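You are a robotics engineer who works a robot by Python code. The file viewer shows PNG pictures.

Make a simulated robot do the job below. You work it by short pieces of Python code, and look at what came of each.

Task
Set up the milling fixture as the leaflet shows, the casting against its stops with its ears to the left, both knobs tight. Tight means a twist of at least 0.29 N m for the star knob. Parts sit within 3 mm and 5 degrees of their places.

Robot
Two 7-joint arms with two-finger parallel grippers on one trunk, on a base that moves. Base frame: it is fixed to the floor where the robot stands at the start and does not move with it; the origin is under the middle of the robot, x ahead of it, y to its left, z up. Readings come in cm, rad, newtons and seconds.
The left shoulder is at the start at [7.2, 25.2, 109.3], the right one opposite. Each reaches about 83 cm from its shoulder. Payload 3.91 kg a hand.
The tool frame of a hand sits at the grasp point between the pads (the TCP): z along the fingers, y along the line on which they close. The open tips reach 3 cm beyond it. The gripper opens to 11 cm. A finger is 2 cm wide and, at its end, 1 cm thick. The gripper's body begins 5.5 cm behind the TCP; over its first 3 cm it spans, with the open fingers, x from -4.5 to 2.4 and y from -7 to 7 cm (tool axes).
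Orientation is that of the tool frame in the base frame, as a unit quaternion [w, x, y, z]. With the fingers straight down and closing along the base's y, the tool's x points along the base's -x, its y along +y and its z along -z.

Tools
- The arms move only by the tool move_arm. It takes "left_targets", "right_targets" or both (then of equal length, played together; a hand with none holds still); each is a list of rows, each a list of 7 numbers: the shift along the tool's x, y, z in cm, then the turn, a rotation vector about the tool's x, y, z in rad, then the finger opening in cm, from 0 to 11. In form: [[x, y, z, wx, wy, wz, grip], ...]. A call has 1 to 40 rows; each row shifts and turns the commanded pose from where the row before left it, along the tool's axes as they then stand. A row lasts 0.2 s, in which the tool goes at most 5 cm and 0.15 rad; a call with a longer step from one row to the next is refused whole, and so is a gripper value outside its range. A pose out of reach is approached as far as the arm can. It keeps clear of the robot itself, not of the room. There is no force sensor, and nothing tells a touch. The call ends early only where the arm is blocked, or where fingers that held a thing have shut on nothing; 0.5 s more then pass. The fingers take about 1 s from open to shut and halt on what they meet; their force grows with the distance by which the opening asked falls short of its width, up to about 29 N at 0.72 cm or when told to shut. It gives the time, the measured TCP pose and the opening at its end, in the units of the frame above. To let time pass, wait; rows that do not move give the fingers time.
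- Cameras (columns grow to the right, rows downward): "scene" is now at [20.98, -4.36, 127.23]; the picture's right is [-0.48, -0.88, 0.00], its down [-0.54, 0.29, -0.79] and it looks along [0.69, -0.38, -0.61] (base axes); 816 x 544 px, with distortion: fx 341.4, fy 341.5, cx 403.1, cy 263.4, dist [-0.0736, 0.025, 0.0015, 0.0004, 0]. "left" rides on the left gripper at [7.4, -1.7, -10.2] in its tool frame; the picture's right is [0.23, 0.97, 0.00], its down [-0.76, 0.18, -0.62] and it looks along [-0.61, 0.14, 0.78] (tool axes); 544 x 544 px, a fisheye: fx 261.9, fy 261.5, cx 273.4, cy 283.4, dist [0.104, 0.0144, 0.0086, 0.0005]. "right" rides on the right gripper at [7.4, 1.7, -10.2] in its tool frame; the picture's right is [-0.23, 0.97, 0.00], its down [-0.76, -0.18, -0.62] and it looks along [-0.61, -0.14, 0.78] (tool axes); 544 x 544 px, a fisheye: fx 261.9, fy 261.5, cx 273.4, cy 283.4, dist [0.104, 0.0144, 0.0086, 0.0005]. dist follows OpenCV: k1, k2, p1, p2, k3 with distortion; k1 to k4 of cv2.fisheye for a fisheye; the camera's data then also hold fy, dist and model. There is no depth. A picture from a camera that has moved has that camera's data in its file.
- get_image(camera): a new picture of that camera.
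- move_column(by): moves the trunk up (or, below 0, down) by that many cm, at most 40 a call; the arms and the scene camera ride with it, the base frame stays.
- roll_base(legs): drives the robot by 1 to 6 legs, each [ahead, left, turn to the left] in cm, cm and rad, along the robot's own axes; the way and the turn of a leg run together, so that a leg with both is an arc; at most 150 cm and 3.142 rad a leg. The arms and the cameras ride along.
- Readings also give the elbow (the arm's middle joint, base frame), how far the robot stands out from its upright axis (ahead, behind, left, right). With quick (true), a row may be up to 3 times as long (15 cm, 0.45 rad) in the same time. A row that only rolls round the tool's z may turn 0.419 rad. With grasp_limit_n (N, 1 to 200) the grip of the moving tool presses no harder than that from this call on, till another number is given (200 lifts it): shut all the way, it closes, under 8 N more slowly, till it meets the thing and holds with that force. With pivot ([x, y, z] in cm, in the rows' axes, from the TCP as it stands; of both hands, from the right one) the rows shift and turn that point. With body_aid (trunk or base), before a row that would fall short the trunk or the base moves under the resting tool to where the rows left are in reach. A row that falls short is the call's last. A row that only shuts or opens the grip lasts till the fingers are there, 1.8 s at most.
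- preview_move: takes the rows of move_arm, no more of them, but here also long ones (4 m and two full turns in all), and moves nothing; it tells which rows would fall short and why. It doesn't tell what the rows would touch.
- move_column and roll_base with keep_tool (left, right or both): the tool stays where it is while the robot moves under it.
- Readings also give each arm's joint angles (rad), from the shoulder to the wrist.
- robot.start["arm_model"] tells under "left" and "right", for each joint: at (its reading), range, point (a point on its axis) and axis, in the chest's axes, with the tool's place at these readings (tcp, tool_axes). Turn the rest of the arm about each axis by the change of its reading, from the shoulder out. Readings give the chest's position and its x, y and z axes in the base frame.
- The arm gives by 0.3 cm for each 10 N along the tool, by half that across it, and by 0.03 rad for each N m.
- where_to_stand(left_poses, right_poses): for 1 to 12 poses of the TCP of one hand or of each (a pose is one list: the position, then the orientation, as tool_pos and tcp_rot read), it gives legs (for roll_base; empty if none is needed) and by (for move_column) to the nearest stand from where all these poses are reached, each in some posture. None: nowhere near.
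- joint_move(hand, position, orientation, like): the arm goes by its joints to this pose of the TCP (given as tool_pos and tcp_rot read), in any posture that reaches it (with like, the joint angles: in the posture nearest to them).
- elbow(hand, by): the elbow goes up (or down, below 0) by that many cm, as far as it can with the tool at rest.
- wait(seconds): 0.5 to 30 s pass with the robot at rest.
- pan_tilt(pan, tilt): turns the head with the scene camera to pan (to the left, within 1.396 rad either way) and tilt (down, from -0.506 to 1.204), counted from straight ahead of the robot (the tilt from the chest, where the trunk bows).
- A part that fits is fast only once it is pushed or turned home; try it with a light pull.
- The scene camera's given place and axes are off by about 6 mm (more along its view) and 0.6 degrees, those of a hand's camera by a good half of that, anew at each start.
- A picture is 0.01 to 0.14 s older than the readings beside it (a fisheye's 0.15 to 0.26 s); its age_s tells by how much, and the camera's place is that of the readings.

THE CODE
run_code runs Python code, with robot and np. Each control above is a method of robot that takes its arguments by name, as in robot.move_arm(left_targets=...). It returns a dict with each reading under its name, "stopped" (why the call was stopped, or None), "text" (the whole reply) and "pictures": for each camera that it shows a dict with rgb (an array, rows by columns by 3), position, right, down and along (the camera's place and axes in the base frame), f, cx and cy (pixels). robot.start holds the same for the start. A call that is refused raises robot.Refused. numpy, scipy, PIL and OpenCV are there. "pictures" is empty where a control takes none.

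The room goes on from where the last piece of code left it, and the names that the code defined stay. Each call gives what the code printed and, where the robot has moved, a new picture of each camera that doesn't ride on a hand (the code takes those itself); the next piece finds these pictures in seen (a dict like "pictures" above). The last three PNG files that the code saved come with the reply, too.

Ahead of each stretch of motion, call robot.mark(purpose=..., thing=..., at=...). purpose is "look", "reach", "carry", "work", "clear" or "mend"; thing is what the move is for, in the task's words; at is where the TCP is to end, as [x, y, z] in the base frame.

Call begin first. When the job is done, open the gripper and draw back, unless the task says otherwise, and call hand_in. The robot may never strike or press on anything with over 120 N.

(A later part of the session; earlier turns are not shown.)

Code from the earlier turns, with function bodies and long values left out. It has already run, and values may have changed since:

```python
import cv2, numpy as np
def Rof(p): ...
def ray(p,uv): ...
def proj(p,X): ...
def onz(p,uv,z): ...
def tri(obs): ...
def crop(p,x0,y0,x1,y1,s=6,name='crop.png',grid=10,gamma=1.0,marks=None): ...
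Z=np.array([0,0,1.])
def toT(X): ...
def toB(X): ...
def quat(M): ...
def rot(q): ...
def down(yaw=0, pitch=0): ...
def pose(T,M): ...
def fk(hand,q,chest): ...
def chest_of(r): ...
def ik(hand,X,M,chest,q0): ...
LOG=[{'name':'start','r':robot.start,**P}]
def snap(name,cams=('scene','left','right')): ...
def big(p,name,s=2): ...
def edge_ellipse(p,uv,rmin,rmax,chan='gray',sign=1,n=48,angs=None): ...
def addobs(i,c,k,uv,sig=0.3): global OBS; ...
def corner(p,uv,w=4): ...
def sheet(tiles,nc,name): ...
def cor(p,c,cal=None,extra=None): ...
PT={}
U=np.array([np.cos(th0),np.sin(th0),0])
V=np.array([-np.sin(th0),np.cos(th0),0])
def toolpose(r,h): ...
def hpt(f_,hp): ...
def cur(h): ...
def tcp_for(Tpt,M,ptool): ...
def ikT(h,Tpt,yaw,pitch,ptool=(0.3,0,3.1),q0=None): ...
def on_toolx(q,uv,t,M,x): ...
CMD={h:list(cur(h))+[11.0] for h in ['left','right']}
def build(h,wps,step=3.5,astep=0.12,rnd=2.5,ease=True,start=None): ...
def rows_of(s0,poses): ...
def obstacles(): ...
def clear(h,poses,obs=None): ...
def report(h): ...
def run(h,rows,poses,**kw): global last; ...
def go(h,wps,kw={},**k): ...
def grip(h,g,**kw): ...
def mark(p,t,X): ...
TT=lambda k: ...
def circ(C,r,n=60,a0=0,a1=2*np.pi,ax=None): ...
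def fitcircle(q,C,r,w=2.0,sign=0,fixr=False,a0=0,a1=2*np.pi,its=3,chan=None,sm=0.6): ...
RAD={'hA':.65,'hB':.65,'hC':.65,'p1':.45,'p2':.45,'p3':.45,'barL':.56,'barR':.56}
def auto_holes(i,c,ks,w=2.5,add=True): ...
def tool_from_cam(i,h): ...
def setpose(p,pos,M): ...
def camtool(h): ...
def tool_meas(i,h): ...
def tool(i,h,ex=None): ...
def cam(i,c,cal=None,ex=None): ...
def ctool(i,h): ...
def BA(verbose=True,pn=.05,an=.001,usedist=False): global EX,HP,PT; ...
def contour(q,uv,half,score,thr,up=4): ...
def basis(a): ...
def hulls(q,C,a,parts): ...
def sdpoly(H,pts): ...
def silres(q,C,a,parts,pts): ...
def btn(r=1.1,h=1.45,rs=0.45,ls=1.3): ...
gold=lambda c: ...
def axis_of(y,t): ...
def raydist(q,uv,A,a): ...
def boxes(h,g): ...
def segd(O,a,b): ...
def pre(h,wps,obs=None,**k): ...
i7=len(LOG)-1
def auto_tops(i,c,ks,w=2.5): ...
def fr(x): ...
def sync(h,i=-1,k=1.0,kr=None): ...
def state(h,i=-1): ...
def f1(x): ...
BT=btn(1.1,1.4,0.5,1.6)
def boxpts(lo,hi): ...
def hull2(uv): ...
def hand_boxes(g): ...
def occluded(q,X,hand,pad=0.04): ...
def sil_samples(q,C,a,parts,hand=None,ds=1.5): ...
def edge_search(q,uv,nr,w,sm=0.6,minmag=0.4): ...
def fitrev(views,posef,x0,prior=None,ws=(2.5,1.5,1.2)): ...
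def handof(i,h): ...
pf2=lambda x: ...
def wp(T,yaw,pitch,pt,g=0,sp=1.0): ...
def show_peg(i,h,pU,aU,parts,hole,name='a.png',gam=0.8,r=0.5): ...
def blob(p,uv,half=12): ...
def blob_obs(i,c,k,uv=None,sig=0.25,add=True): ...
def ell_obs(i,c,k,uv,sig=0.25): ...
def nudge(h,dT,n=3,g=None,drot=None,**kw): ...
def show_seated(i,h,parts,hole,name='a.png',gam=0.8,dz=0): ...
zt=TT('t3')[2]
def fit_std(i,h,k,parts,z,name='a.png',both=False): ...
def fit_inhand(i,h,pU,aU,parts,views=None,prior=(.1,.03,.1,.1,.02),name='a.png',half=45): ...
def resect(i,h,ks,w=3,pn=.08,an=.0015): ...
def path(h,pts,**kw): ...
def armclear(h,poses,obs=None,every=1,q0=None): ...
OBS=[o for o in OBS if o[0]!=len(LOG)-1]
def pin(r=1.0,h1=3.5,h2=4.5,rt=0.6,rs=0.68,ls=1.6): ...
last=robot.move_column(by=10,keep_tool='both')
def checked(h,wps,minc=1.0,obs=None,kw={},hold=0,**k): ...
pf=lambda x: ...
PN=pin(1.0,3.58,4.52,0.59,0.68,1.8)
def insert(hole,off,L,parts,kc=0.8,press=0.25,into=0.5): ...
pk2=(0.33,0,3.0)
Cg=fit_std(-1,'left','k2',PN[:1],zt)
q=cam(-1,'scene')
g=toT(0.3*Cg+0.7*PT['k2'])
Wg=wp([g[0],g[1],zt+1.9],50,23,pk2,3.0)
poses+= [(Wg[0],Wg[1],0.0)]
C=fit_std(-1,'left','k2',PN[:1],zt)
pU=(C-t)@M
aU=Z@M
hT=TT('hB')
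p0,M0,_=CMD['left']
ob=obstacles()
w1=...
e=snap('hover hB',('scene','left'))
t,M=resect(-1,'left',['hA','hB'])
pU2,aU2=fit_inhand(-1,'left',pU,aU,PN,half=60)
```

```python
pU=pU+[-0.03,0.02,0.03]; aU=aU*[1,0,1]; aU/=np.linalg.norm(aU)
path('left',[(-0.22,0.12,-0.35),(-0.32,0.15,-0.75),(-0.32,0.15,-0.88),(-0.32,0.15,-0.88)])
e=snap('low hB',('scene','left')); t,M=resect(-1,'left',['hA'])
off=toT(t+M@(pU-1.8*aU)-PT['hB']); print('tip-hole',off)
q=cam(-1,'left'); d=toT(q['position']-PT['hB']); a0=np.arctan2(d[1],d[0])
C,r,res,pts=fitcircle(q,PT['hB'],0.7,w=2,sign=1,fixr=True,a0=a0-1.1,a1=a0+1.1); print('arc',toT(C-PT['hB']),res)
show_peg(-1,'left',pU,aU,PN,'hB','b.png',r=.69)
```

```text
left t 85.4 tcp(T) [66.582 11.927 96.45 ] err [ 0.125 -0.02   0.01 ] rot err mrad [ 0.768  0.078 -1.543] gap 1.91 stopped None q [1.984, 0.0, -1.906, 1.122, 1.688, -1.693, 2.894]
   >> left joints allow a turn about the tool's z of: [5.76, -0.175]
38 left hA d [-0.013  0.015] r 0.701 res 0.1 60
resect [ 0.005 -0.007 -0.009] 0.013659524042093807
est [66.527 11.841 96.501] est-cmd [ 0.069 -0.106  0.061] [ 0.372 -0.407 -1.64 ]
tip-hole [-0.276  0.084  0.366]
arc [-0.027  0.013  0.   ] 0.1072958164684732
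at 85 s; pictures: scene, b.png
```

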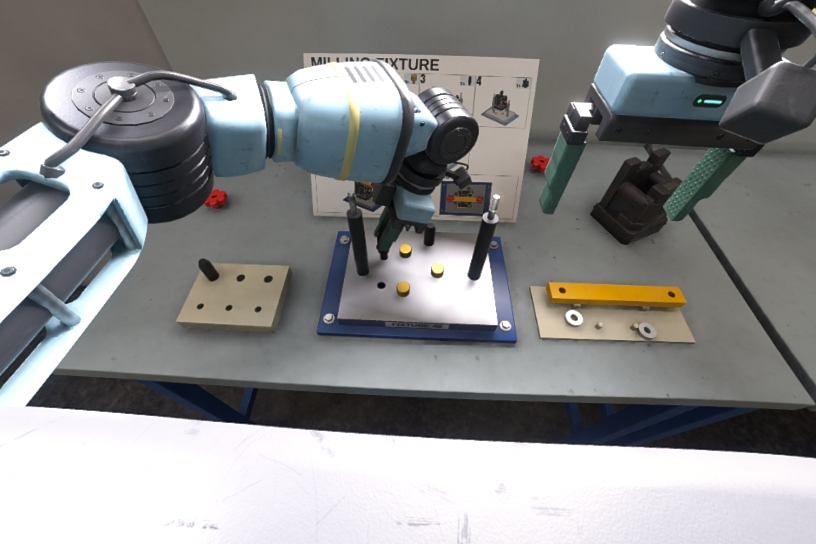

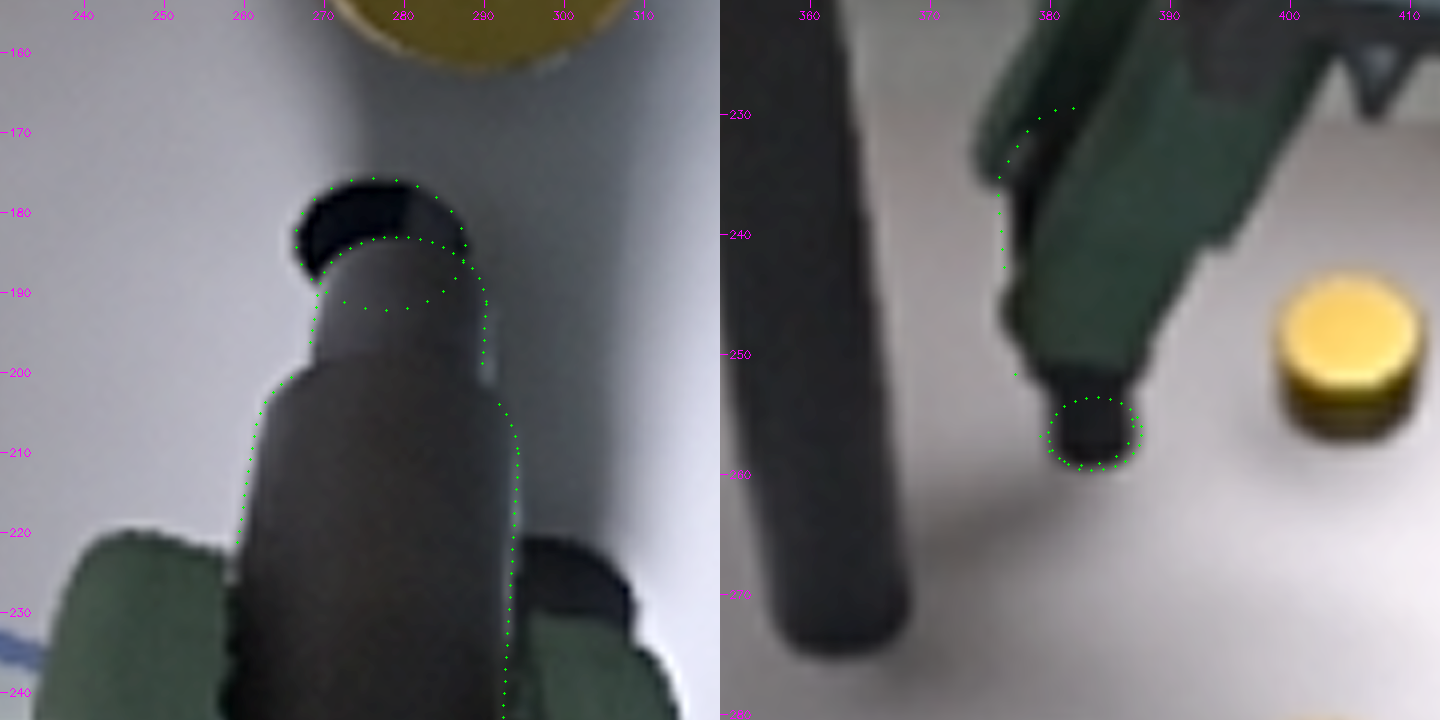

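```python
OBS=[o for o in OBS if o[0]!=len(LOG)-1]
print(armclear('left',[wp(hT,103,23,pU)[:3]]))
insert('hB',(-0.27,0.09,0.34),1.8,PN,kc=1.0,press=0.05,into=0.5)
```

```text
({'sL': (1.3, 0), 'sR': (3.8, 0), 'leaf': (14.8, 0)}, array([ 1.945, -0.019, -1.924,  1.08 ,  1.669, -1.665,  2.882]))
left t 86.8 tcp(T) [66.78  11.865 95.53 ] err [ 0.053  0.008 -0.07 ] rot err mrad [ 1.949 -2.43  -2.094] gap 1.91 stopped None q [1.963, -0.014, -1.913, 1.094, 1.674, -1.684, 2.883]
   >> left joints allow a turn about the tool's z of: [5.76, -0.175]
est [66.757 11.84  95.497] est-cmd [ 0.03  -0.017 -0.103] [ 3.002 -1.222 -3.037]
tip-hole [-0.038  0.101 -0.636]
slid [-0.028]
left t 88.0 tcp(T) [66.79  11.885 94.4  ] err [0.063 0.028 0.014] rot err mrad [ 4.455 -1.249 -1.974] gap 1.93 stopped None q [1.943, -0.017, -1.918, 1.082, 1.662, -1.672, 2.883]
   >> left joints allow a turn about the tool's z of: [5.76, -0.175]
est [66.809 11.833 94.381] est-cmd [ 0.082 -0.024 -0.006] [ 3.902 -0.661 -1.85 ]
underside [0.008 0.09  0.048]
at 88 s; pictures: scene, a.png, b.png
```

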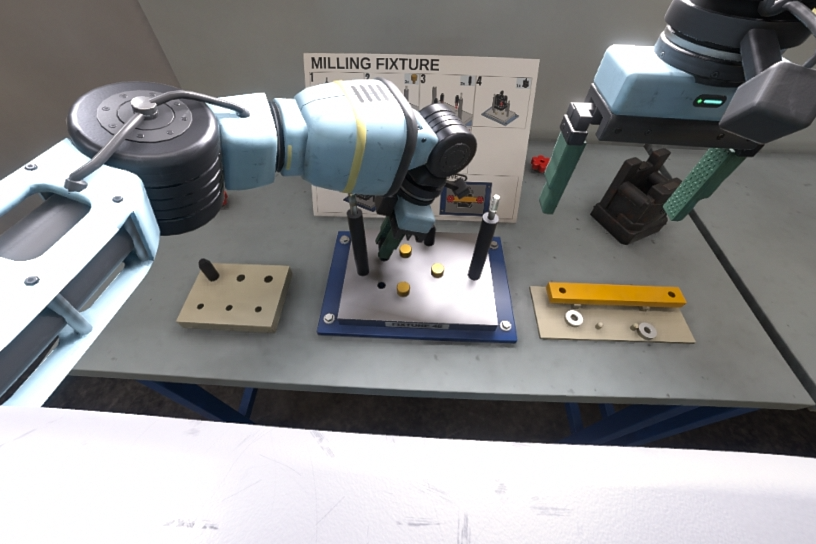

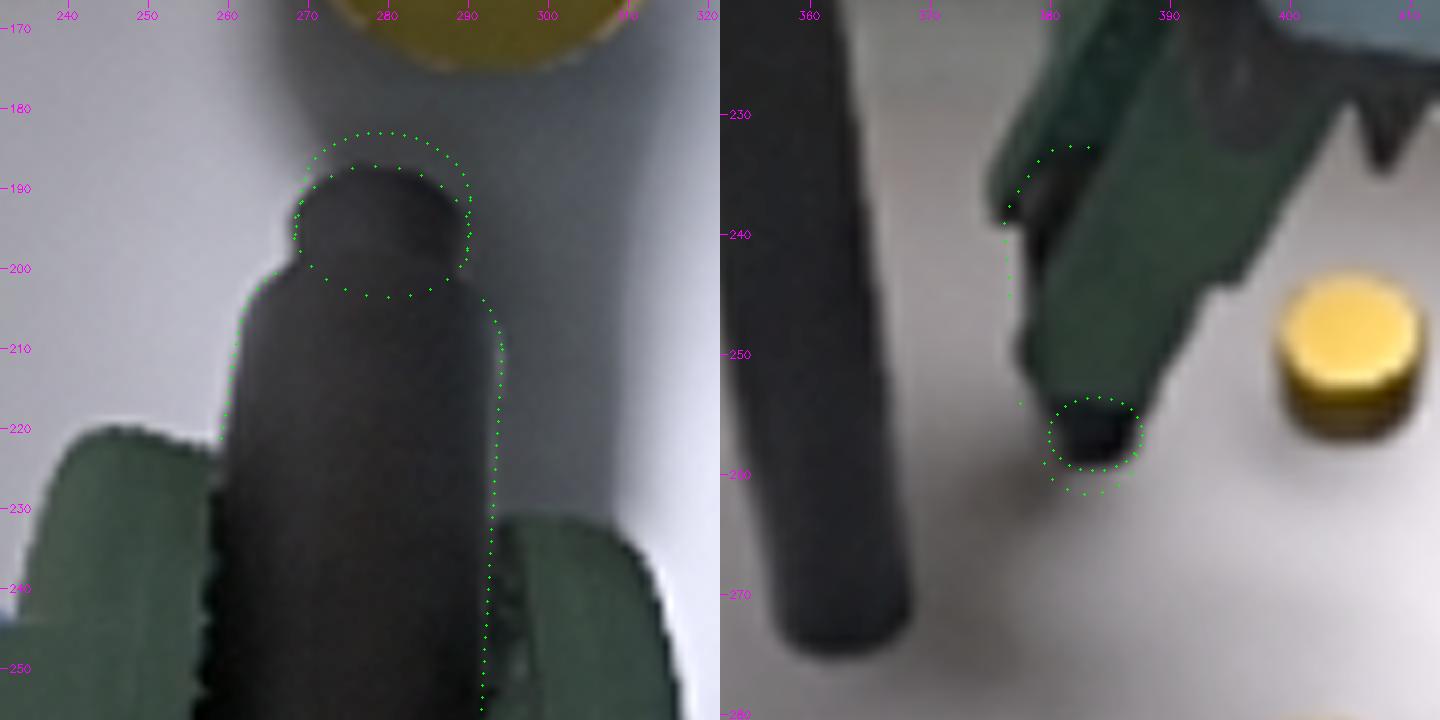

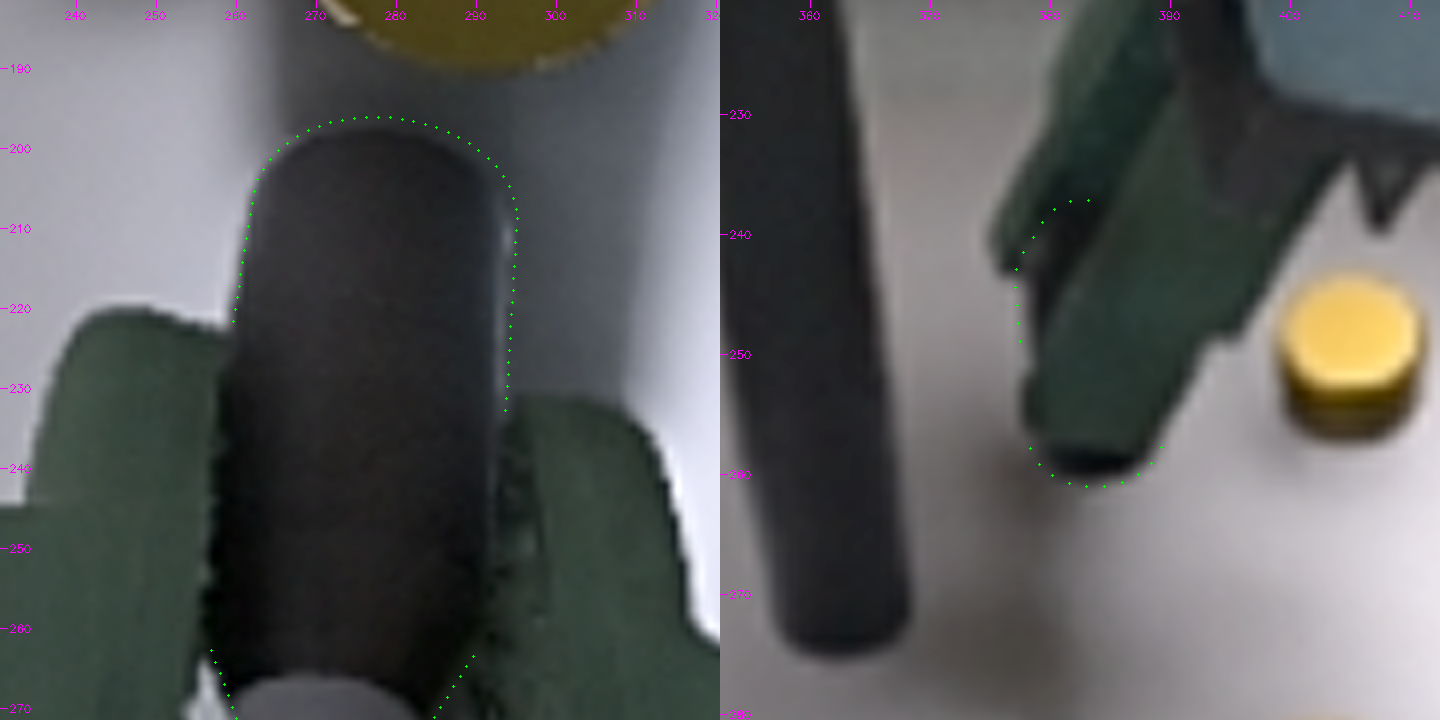

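```python
mark('clear','second stop pin',CMD['left'][0]+4*Z)
grip('left',2.9)
p0,M0,_=CMD['left']
g=TT('k1'); Wg=wp([g[0]+.03,g[1]+.03,zt+1.9],40,23,pk2,3.3)
mark('reach','third stop pin in the tray',Wg[0])
del ob['k1']
w1=[(p0+3.8*Z-0.5*V,M0,2.9,0.55),wp([70.5,12,96],103,23,pk2,2.9,0.8),wp([71.8,16,96.5],101,23,pk2,3.0),wp([71.5,30,96.5],85,23,pk2,3.3),wp([65,40,95.5],50,23,pk2,3.3),(Wg[0]+3.2*Z,Wg[1],3.3,0.7)]
checked('left',w1,obs=ob,rnd=1.5,minc=0.8,hold=1)
e=snap('above k1',('scene','left')); state('left')
Cg=fit_std(-1,'left','k1',PN[:1],zt)
q=cam(-1,'scene'); crop(q,360,215,460,305,9,'b.png',marks=np.vstack([sil_samples(q,PT[k],Z,PN[:1])[0] for k in ['hB','hC']]))
```

```text
left t 88.6 tcp(T) [66.836 11.693 94.39 ] err [ 0.109 -0.164  0.004] rot err mrad [ 4.455 -1.249 -1.974] gap 2.91 stopped None q [1.941, -0.023, -1.918, 1.077, 1.662, -1.672, 2.882]
   >> left joints allow a turn about the tool's z of: [5.76, -0.175]
18 {'sL': (1.63, 0, 'fin'), 'sR': (4.52, 0, 'brk'), 'leaf': (7.36, 5, 'fin'), 'pinC': (5.91, 0, 'fin')} {'sL': (1.8, 0), 'sR': (4.1, 0), 'leaf': (13.3, 5), 'pinC': (13.1, 0)} [ 2.209  1.042 -2.136  2.088  1.141 -1.316  1.837]
left t 92.9 tcp(T) [61.056 41.946 96.24 ] err [ 0.091  0.064 -0.125] rot err mrad [-0.583  3.007 -1.979] gap 3.2 stopped None q [2.224, 1.033, -2.161, 2.084, 1.148, -1.3, 1.84]
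   >> left joints allow a turn about the tool's z of: [4.887, -1.222]
est [60.994 41.898 96.267] est-cmd [ 0.029  0.016 -0.098] [-1.287  3.32  -1.974]
fit [61.674 42.58 ] vs [61.6   42.411] 0.14411273364437527
at 93 s; pictures: scene, a.png, b.png
```

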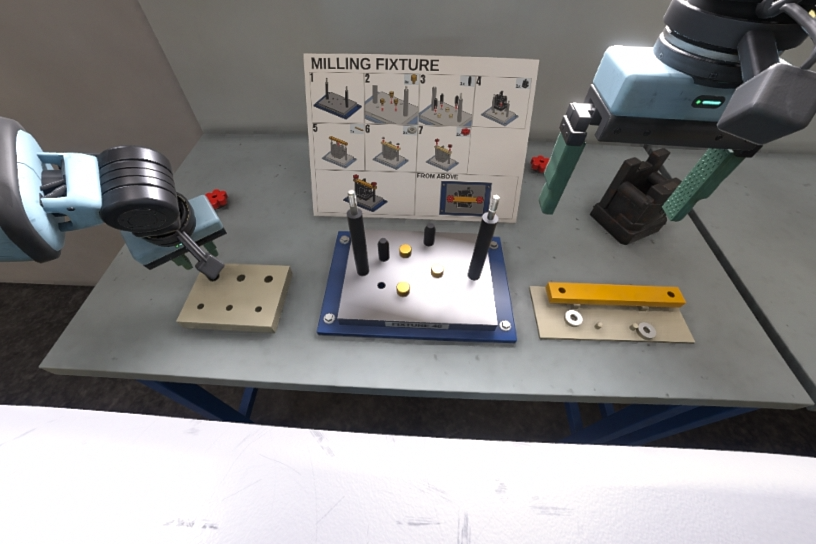

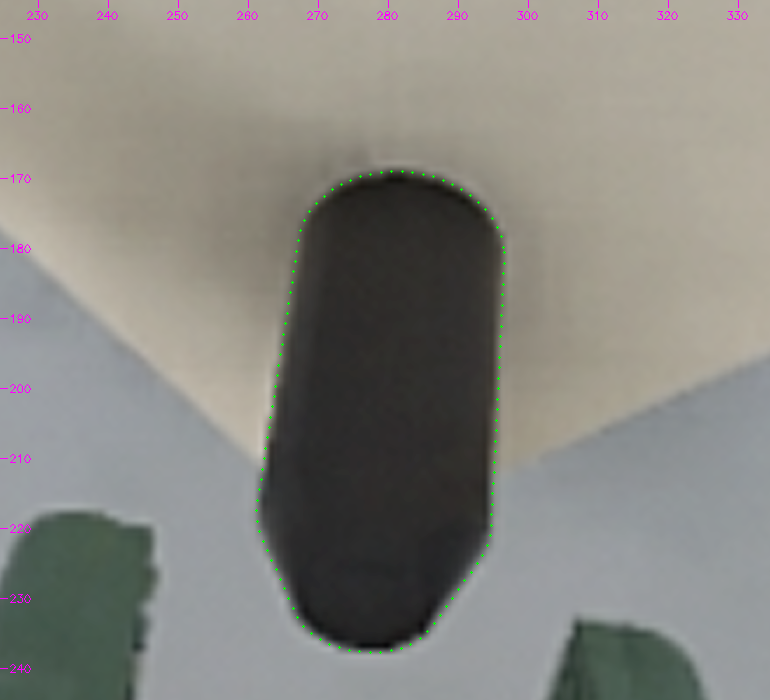

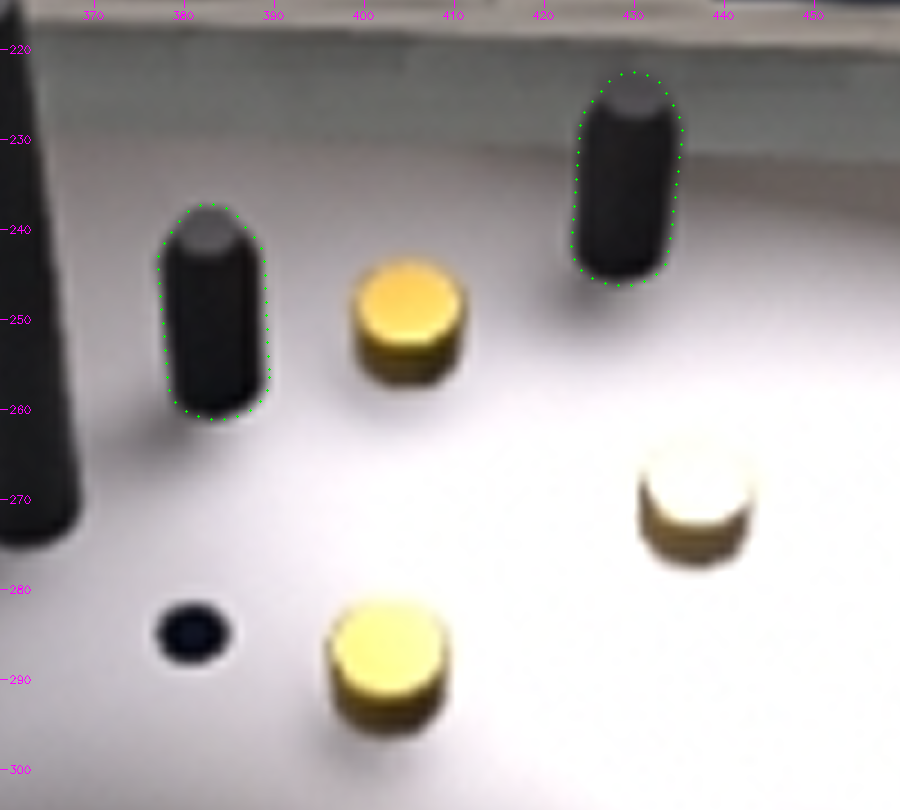

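```python
sync('left',k=0.5)
g=toT(0.6*Cg+0.4*PT['k1']); Wg=wp([g[0],g[1],zt+1.9],40,23,pk2,3.0)
rows,poses=build('left',[Wg],step=1.8); poses+= [(Wg[0],Wg[1],0.0)]
run('left',rows_of(CMD['left'],poses),poses)
ea=snap('grasp k1',('scene','left')); t,M=state('left')
C=fit_std(-1,'left','k1',PN[:1],zt)
pU=(C-t)@M; aU=Z@M; print(pU,aU)
assert 1.8<last['left_finger_gap']<2.0
aU=aU*[1,0,1]; aU/=np.linalg.norm(aU); pU[1]=0
hT=TT('hA')
p0,M0,_=CMD['left']
ob['pinB']=np.array([[*(PT['hB']+z*Z),1.0] for z in (1,2,3,3.6)])
w1=[(p0+2.6*Z,M0,0,0.35),(p0+4.0*Z,M0,0,0.5),wp([58,37,93.3],36,23,pU),wp([55.5,27,93.5],35,23,pU),wp([55.5,15,93.5],35,23,pU),wp([58,12.2,93],38,23,pU,sp=0.8),wp(hT+[0,0,2.7],38,23,pU,sp=0.45)]
mark('carry','third stop pin to the front left large hole',wp(hT,38,23,pU)[0])
checked('left',w1,obs=ob,rnd=1.5,step=3.0,hold=2)
def arc_off(hole,L,h='left'):
    t,M=state(h); q=cam(-1,h); d=toT(q['position']-PT[hole]); a0=np.arctan2(d[1],d[0])
    C,r,res,pts=fitcircle(q,PT[hole],RAD[hole]+.01,w=3,sign=1,fixr=True,a0=a0-1.2,a1=a0+1.2); print('arc',toT(C-PT[hole]),res)
    off=toT(t+M@(pU-L*aU)-C); print('tip-hole',off); return off
e=snap('hover hA',('scene','left')); off=arc_off('hA',1.8)
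show_peg(-1,'left',pU,aU,PN,'hA','b.png',r=.69)
```

```text
left t 95.1 tcp(T) [60.968 42.029 93.07 ] err [-0.012  0.075 -0.095] rot err mrad [-0.583  3.007 -1.979] gap 1.92 stopped None q [2.115, 1.031, -2.126, 2.059, 1.072, -1.278, 1.864]
   >> left joints allow a turn about the tool's z of: [4.887, -1.222]
est [61.017 42.054 93.16 ] est-cmd [ 0.038  0.1   -0.005] [-0.383  2.163 -0.404]
fit [61.644 42.538] vs [61.6   42.411] 0.32782124917594735
[ 1.133 -0.036  4.716] [-0.389  0.001 -0.921]
19 {'sL': (1.92, 18, 'fin'), 'sR': (7.48, 18, 'body'), 'leaf': (16.52, 18, 'fin'), 'pinC': (8.91, 18, 'fin'), 'pinB': (2.9, 18, 'fin')} {'sL': (6.3, 18), 'sR': (9.2, 18), 'leaf': (26.6, 0), 'pinC': (20.4, 18), 'pinB': (19.1, 18)} [ 2.046  0.209 -1.892  1.815  1.323 -1.518  2.307]
left t 99.5 tcp(T) [59.995 11.962 96.7  ] err [ 0.    -0.14  -0.165] rot err mrad [ 0.712 -0.977 -0.029] gap 1.92 stopped None q [2.042, 0.211, -1.888, 1.815, 1.319, -1.522, 2.306]
   >> left joints allow a turn about the tool's z of: [5.236, -0.698]
est [60.042 11.984 96.685] est-cmd [ 0.047 -0.118 -0.18 ] [-0.393 -0.285  0.593]
arc [0.024 0.006 0.   ] 0.10858489250764794
tip-hole [ 0.027 -0.123  0.72 ]
at 100 s; pictures: scene, a.png, b.png
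```

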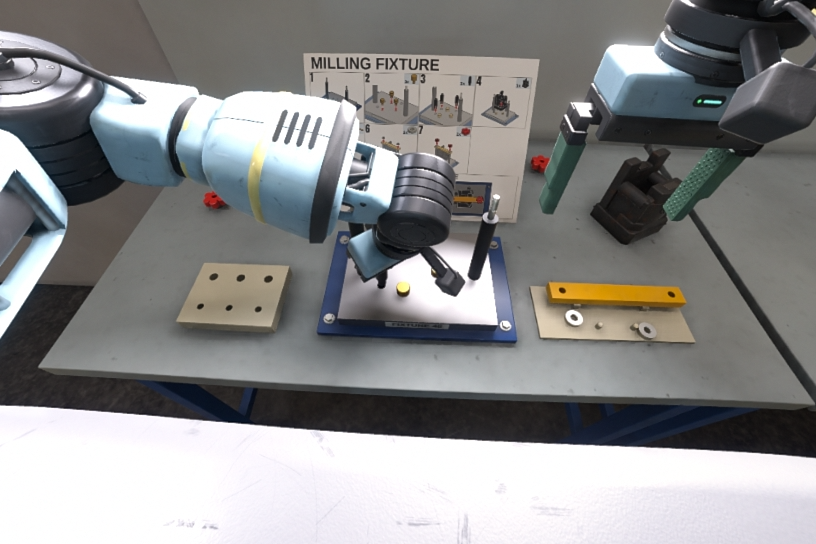

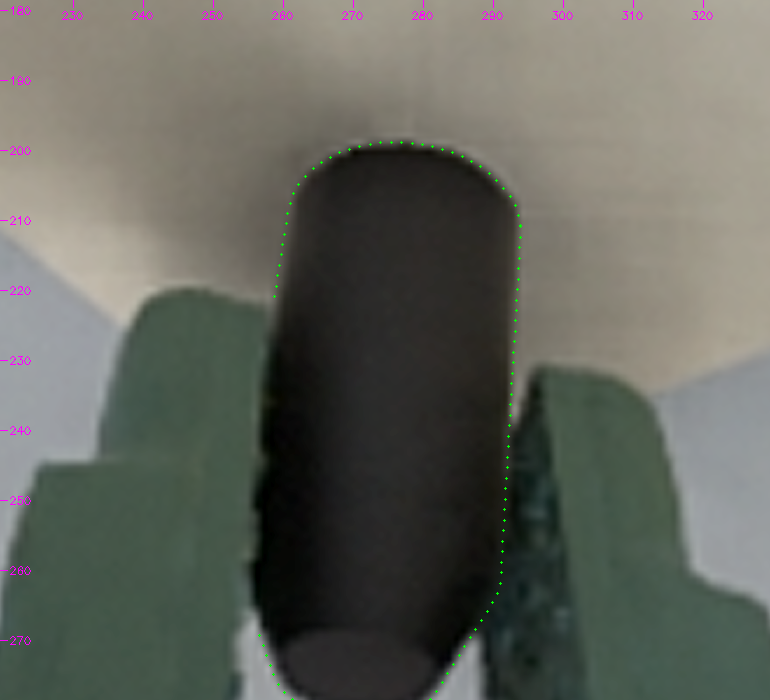

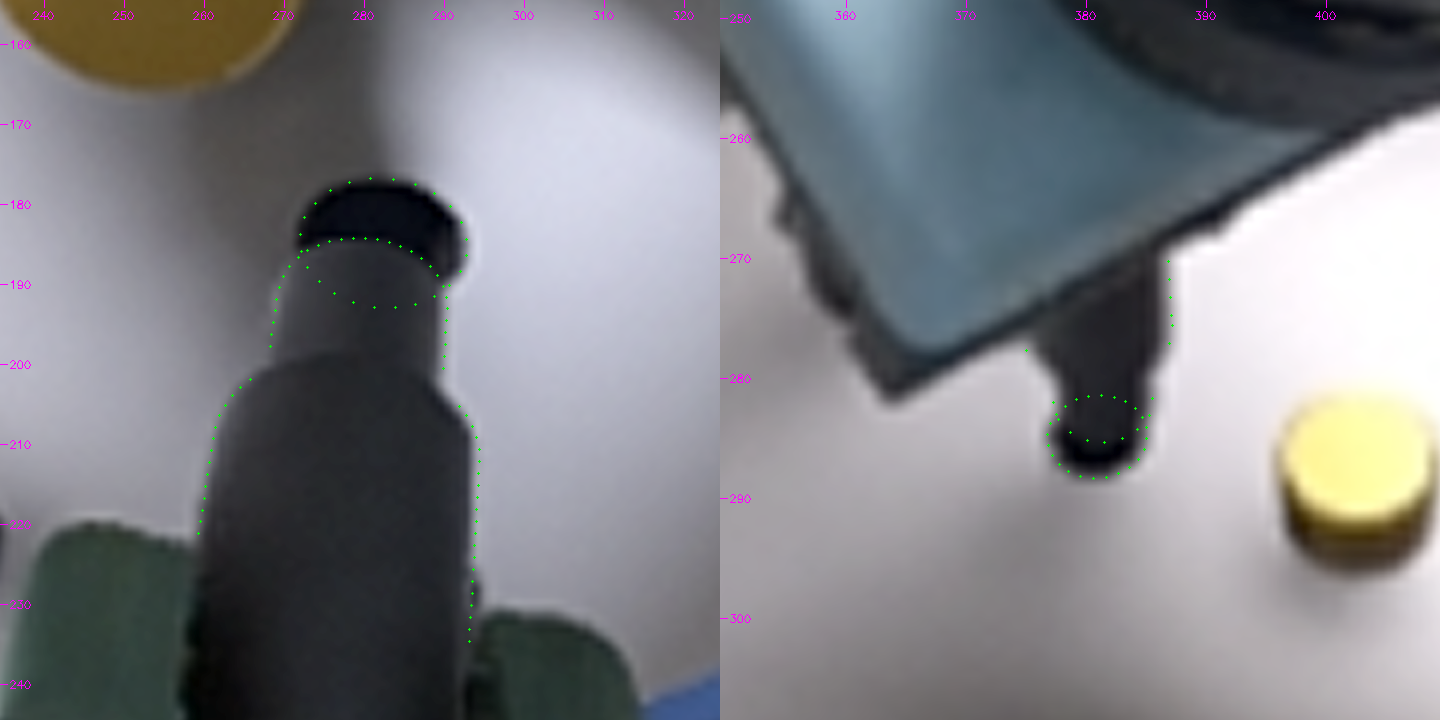

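```python
ok=insert('hA',(0.01,-0.08,0.78),1.8,PN,kc=1.0,press=0.12,into=0.5)
t,M=tool(-1,'left')
if ok and (t+M@pU-PT['hA'])[2]<0.25:
    Wp=wp([58,38,101],0,5,(0,0,3),6)
    mark('clear','third stop pin',Wp[0])
    grip('left',3.0)
    p0,M0,_=CMD['left']
    checked('left',[(p0+3.5*Z-1.2*M0[:,2],M0,3.0,0.6),wp([55,14,98],30,20,(0,0,3),3.5),wp([54,26,100],15,12,(0,0,3),5),Wp],obs=ob,rnd=2,minc=0.8)
    e=snap('pins done')
    q=cam(-1,'scene'); crop(q,360,215,460,305,9,'c.png',marks=np.vstack([sil_samples(q,PT[k],Z,PN[:1])[0] for k in ['hA','hB','hC']]))
```

```text
left t 100.9 tcp(T) [60.104 12.083 95.63 ] err [ 0.119 -0.099  0.045] rot err mrad [2.263 0.222 0.369] gap 1.92 stopped None q [2.023, 0.209, -1.901, 1.812, 1.299, -1.513, 2.311]
   >> left joints allow a turn about the tool's z of: [5.236, -0.698]
est [60.084 12.123 95.601] est-cmd [ 0.098 -0.059  0.015] [ 1.622  0.327 -0.365]
tip-hole [ 0.089  0.034 -0.364]
slid [-0.019]
left t 101.9 tcp(T) [60.019 12.195 94.21 ] err [0.034 0.013 0.181] rot err mrad [-0.134  3.323  0.374] gap 1.92 stopped None q [1.995, 0.206, -1.915, 1.798, 1.272, -1.499, 2.314]
   >> left joints allow a turn about the tool's z of: [5.236, -0.698]
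est [60.063 12.171 94.221] est-cmd [ 0.078 -0.011  0.192] [0.177 2.324 0.713]
underside [0.056 0.07  0.054]
left t 102.5 tcp(T) [60.274 12.289 93.95 ] err [ 0.289  0.107 -0.079] rot err mrad [-0.134  3.323  0.374] gap 3.03 stopped None q [1.991, 0.208, -1.918, 1.796, 1.269, -1.496, 2.313]
   >> left joints allow a turn about the tool's z of: [5.236, -0.698]
13 {'sL': (1.94, 0, 'fin'), 'sR': (7.46, 0, 'body'), 'leaf': (15.45, 0, 'fin'), 'pinC': (8.37, 0, 'fin'), 'pinB': (2.52, 0, 'fin')} {'sL': (4.9, 0), 'sR': (8.4, 0), 'leaf': (27.8, 0), 'pinC': (18.8, 0), 'pinB': (17.3, 0)} [ 2.185  1.111 -1.806  2.074  1.61  -1.473  0.962]
left t 105.5 tcp(T) [ 57.677  37.838 103.81 ] err [-0.061 -0.162 -0.179] rot err mrad [ 6.153  0.614 -0.995] gap 5.95 stopped None q [2.194, 1.107, -1.822, 2.072, 1.611, -1.47, 0.962]
   >> left joints allow a turn about the tool's z of: [3.84, -1.92]
at 106 s; pictures: scene, a.png, b.png, c.png
```

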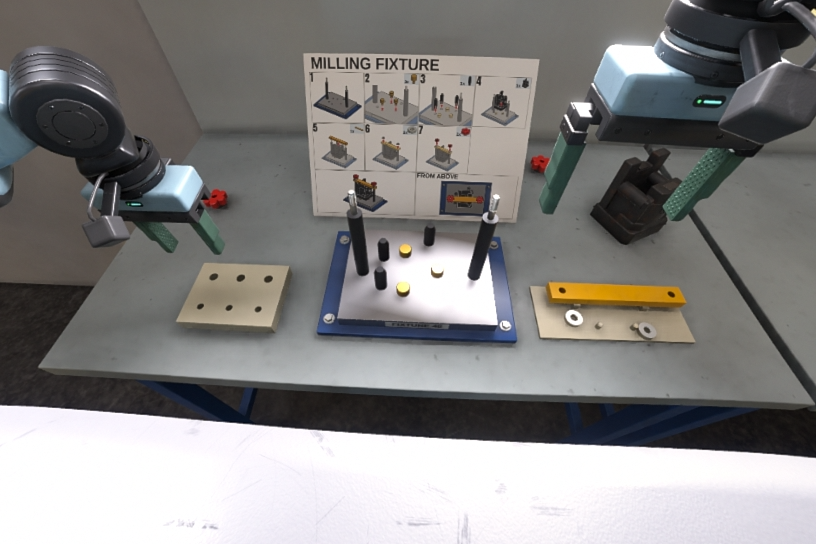

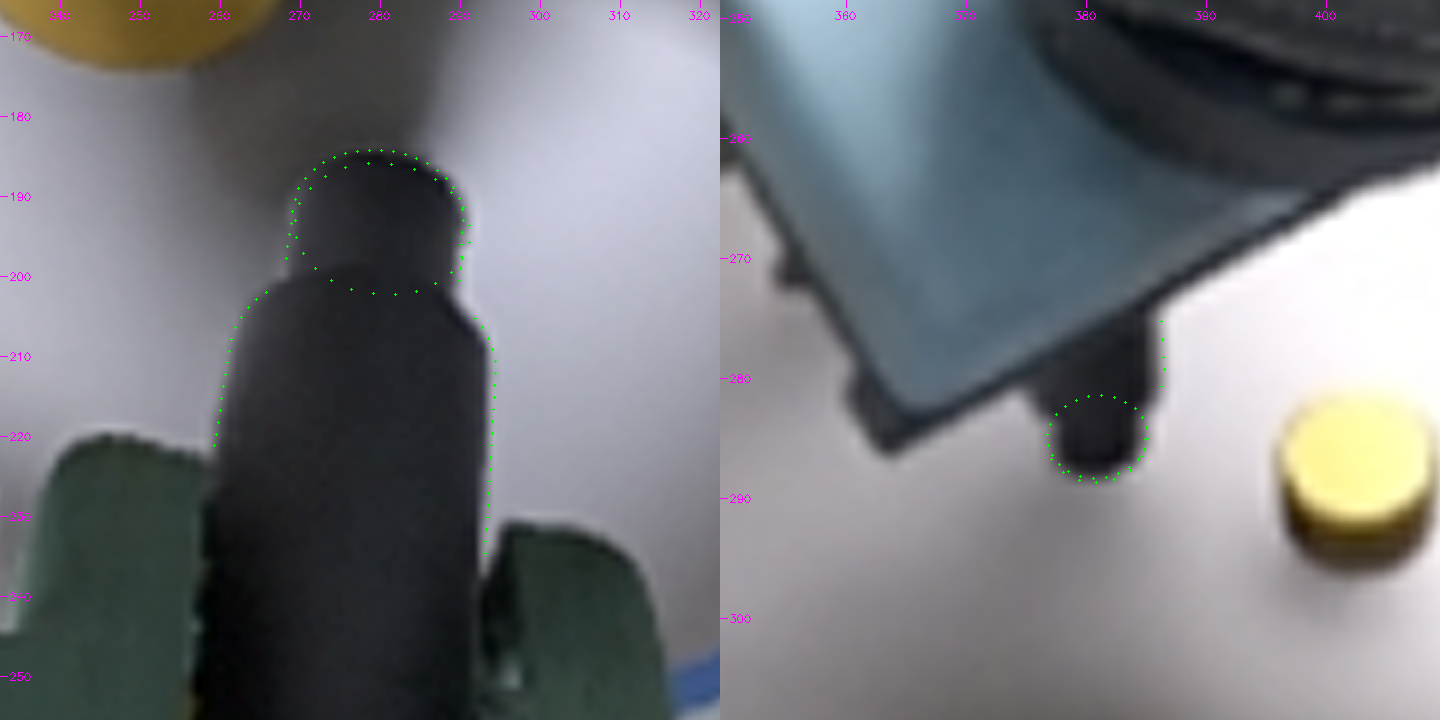

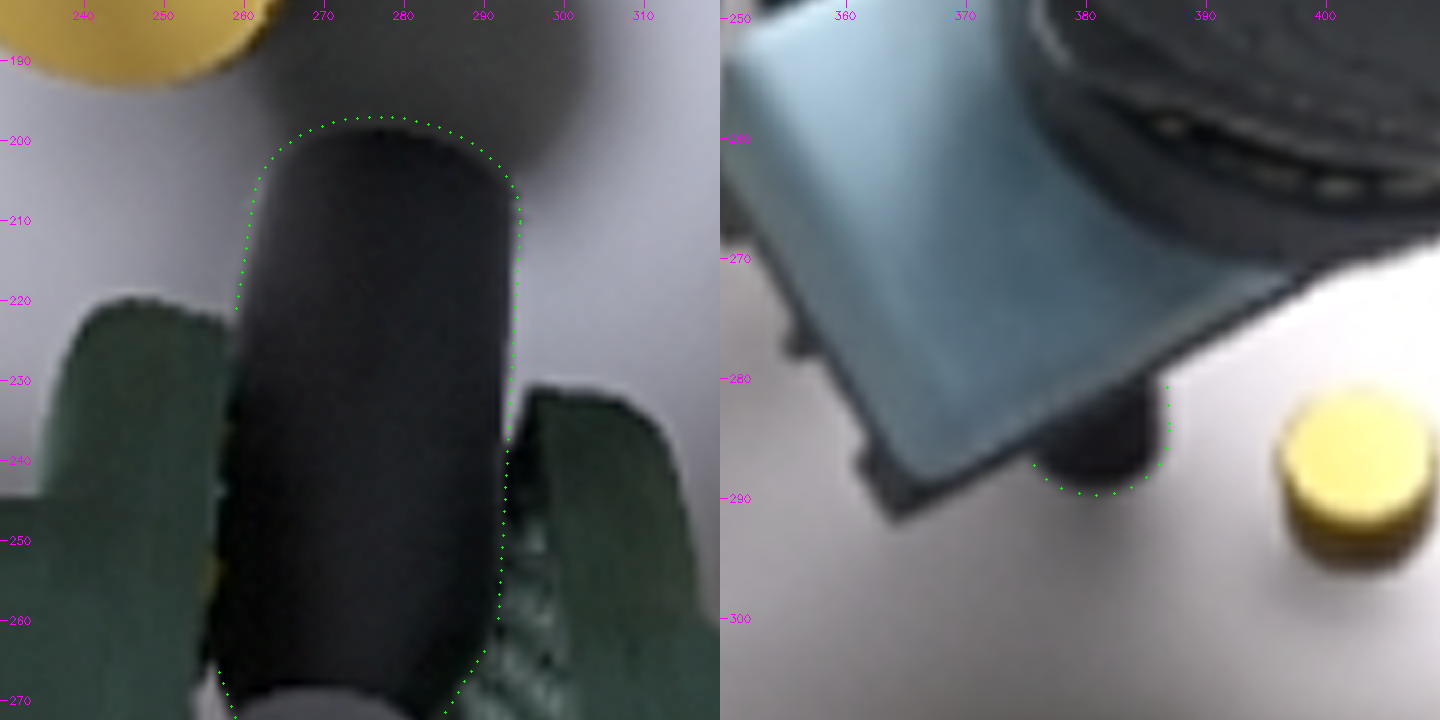

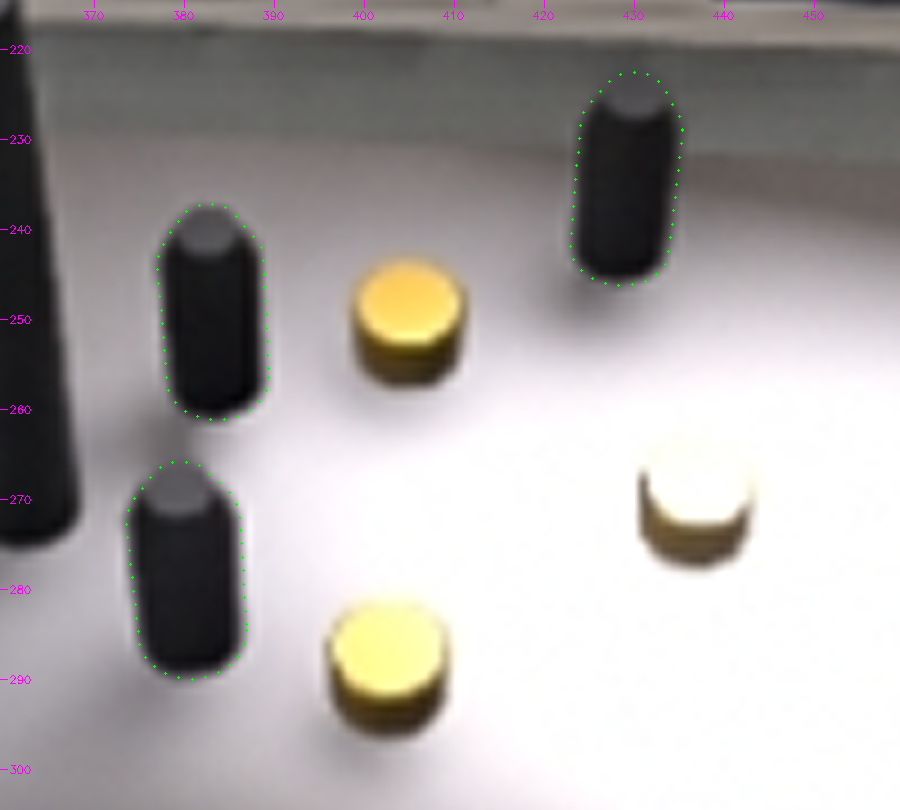

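```python
Cc=toB([81,-37,92])
def cc(i,c,half,s,C=None,gam=0.5,marks=None):
    q=cam(i,c); u=proj(q,Cc if C is None else C).astype(int); return crop(q,u[0]-half,u[1]-half,u[0]+half,u[1]+half,s,None,gamma=gam,marks=None if marks is None else proj(q,marks))
sheet([cc(0,'scene',60,8),cc(2,'scene',80,6)],2,'a.png')
sheet([cc(i7,'scene',80,6),cc(12,'left',48,10)],2,'b.png')
sheet([cc(0,'right',48,10),cc(-1,'right',48,10)],2,'c.png')
```

```text
at 106 s; pictures: a.png, b.png, c.png
```

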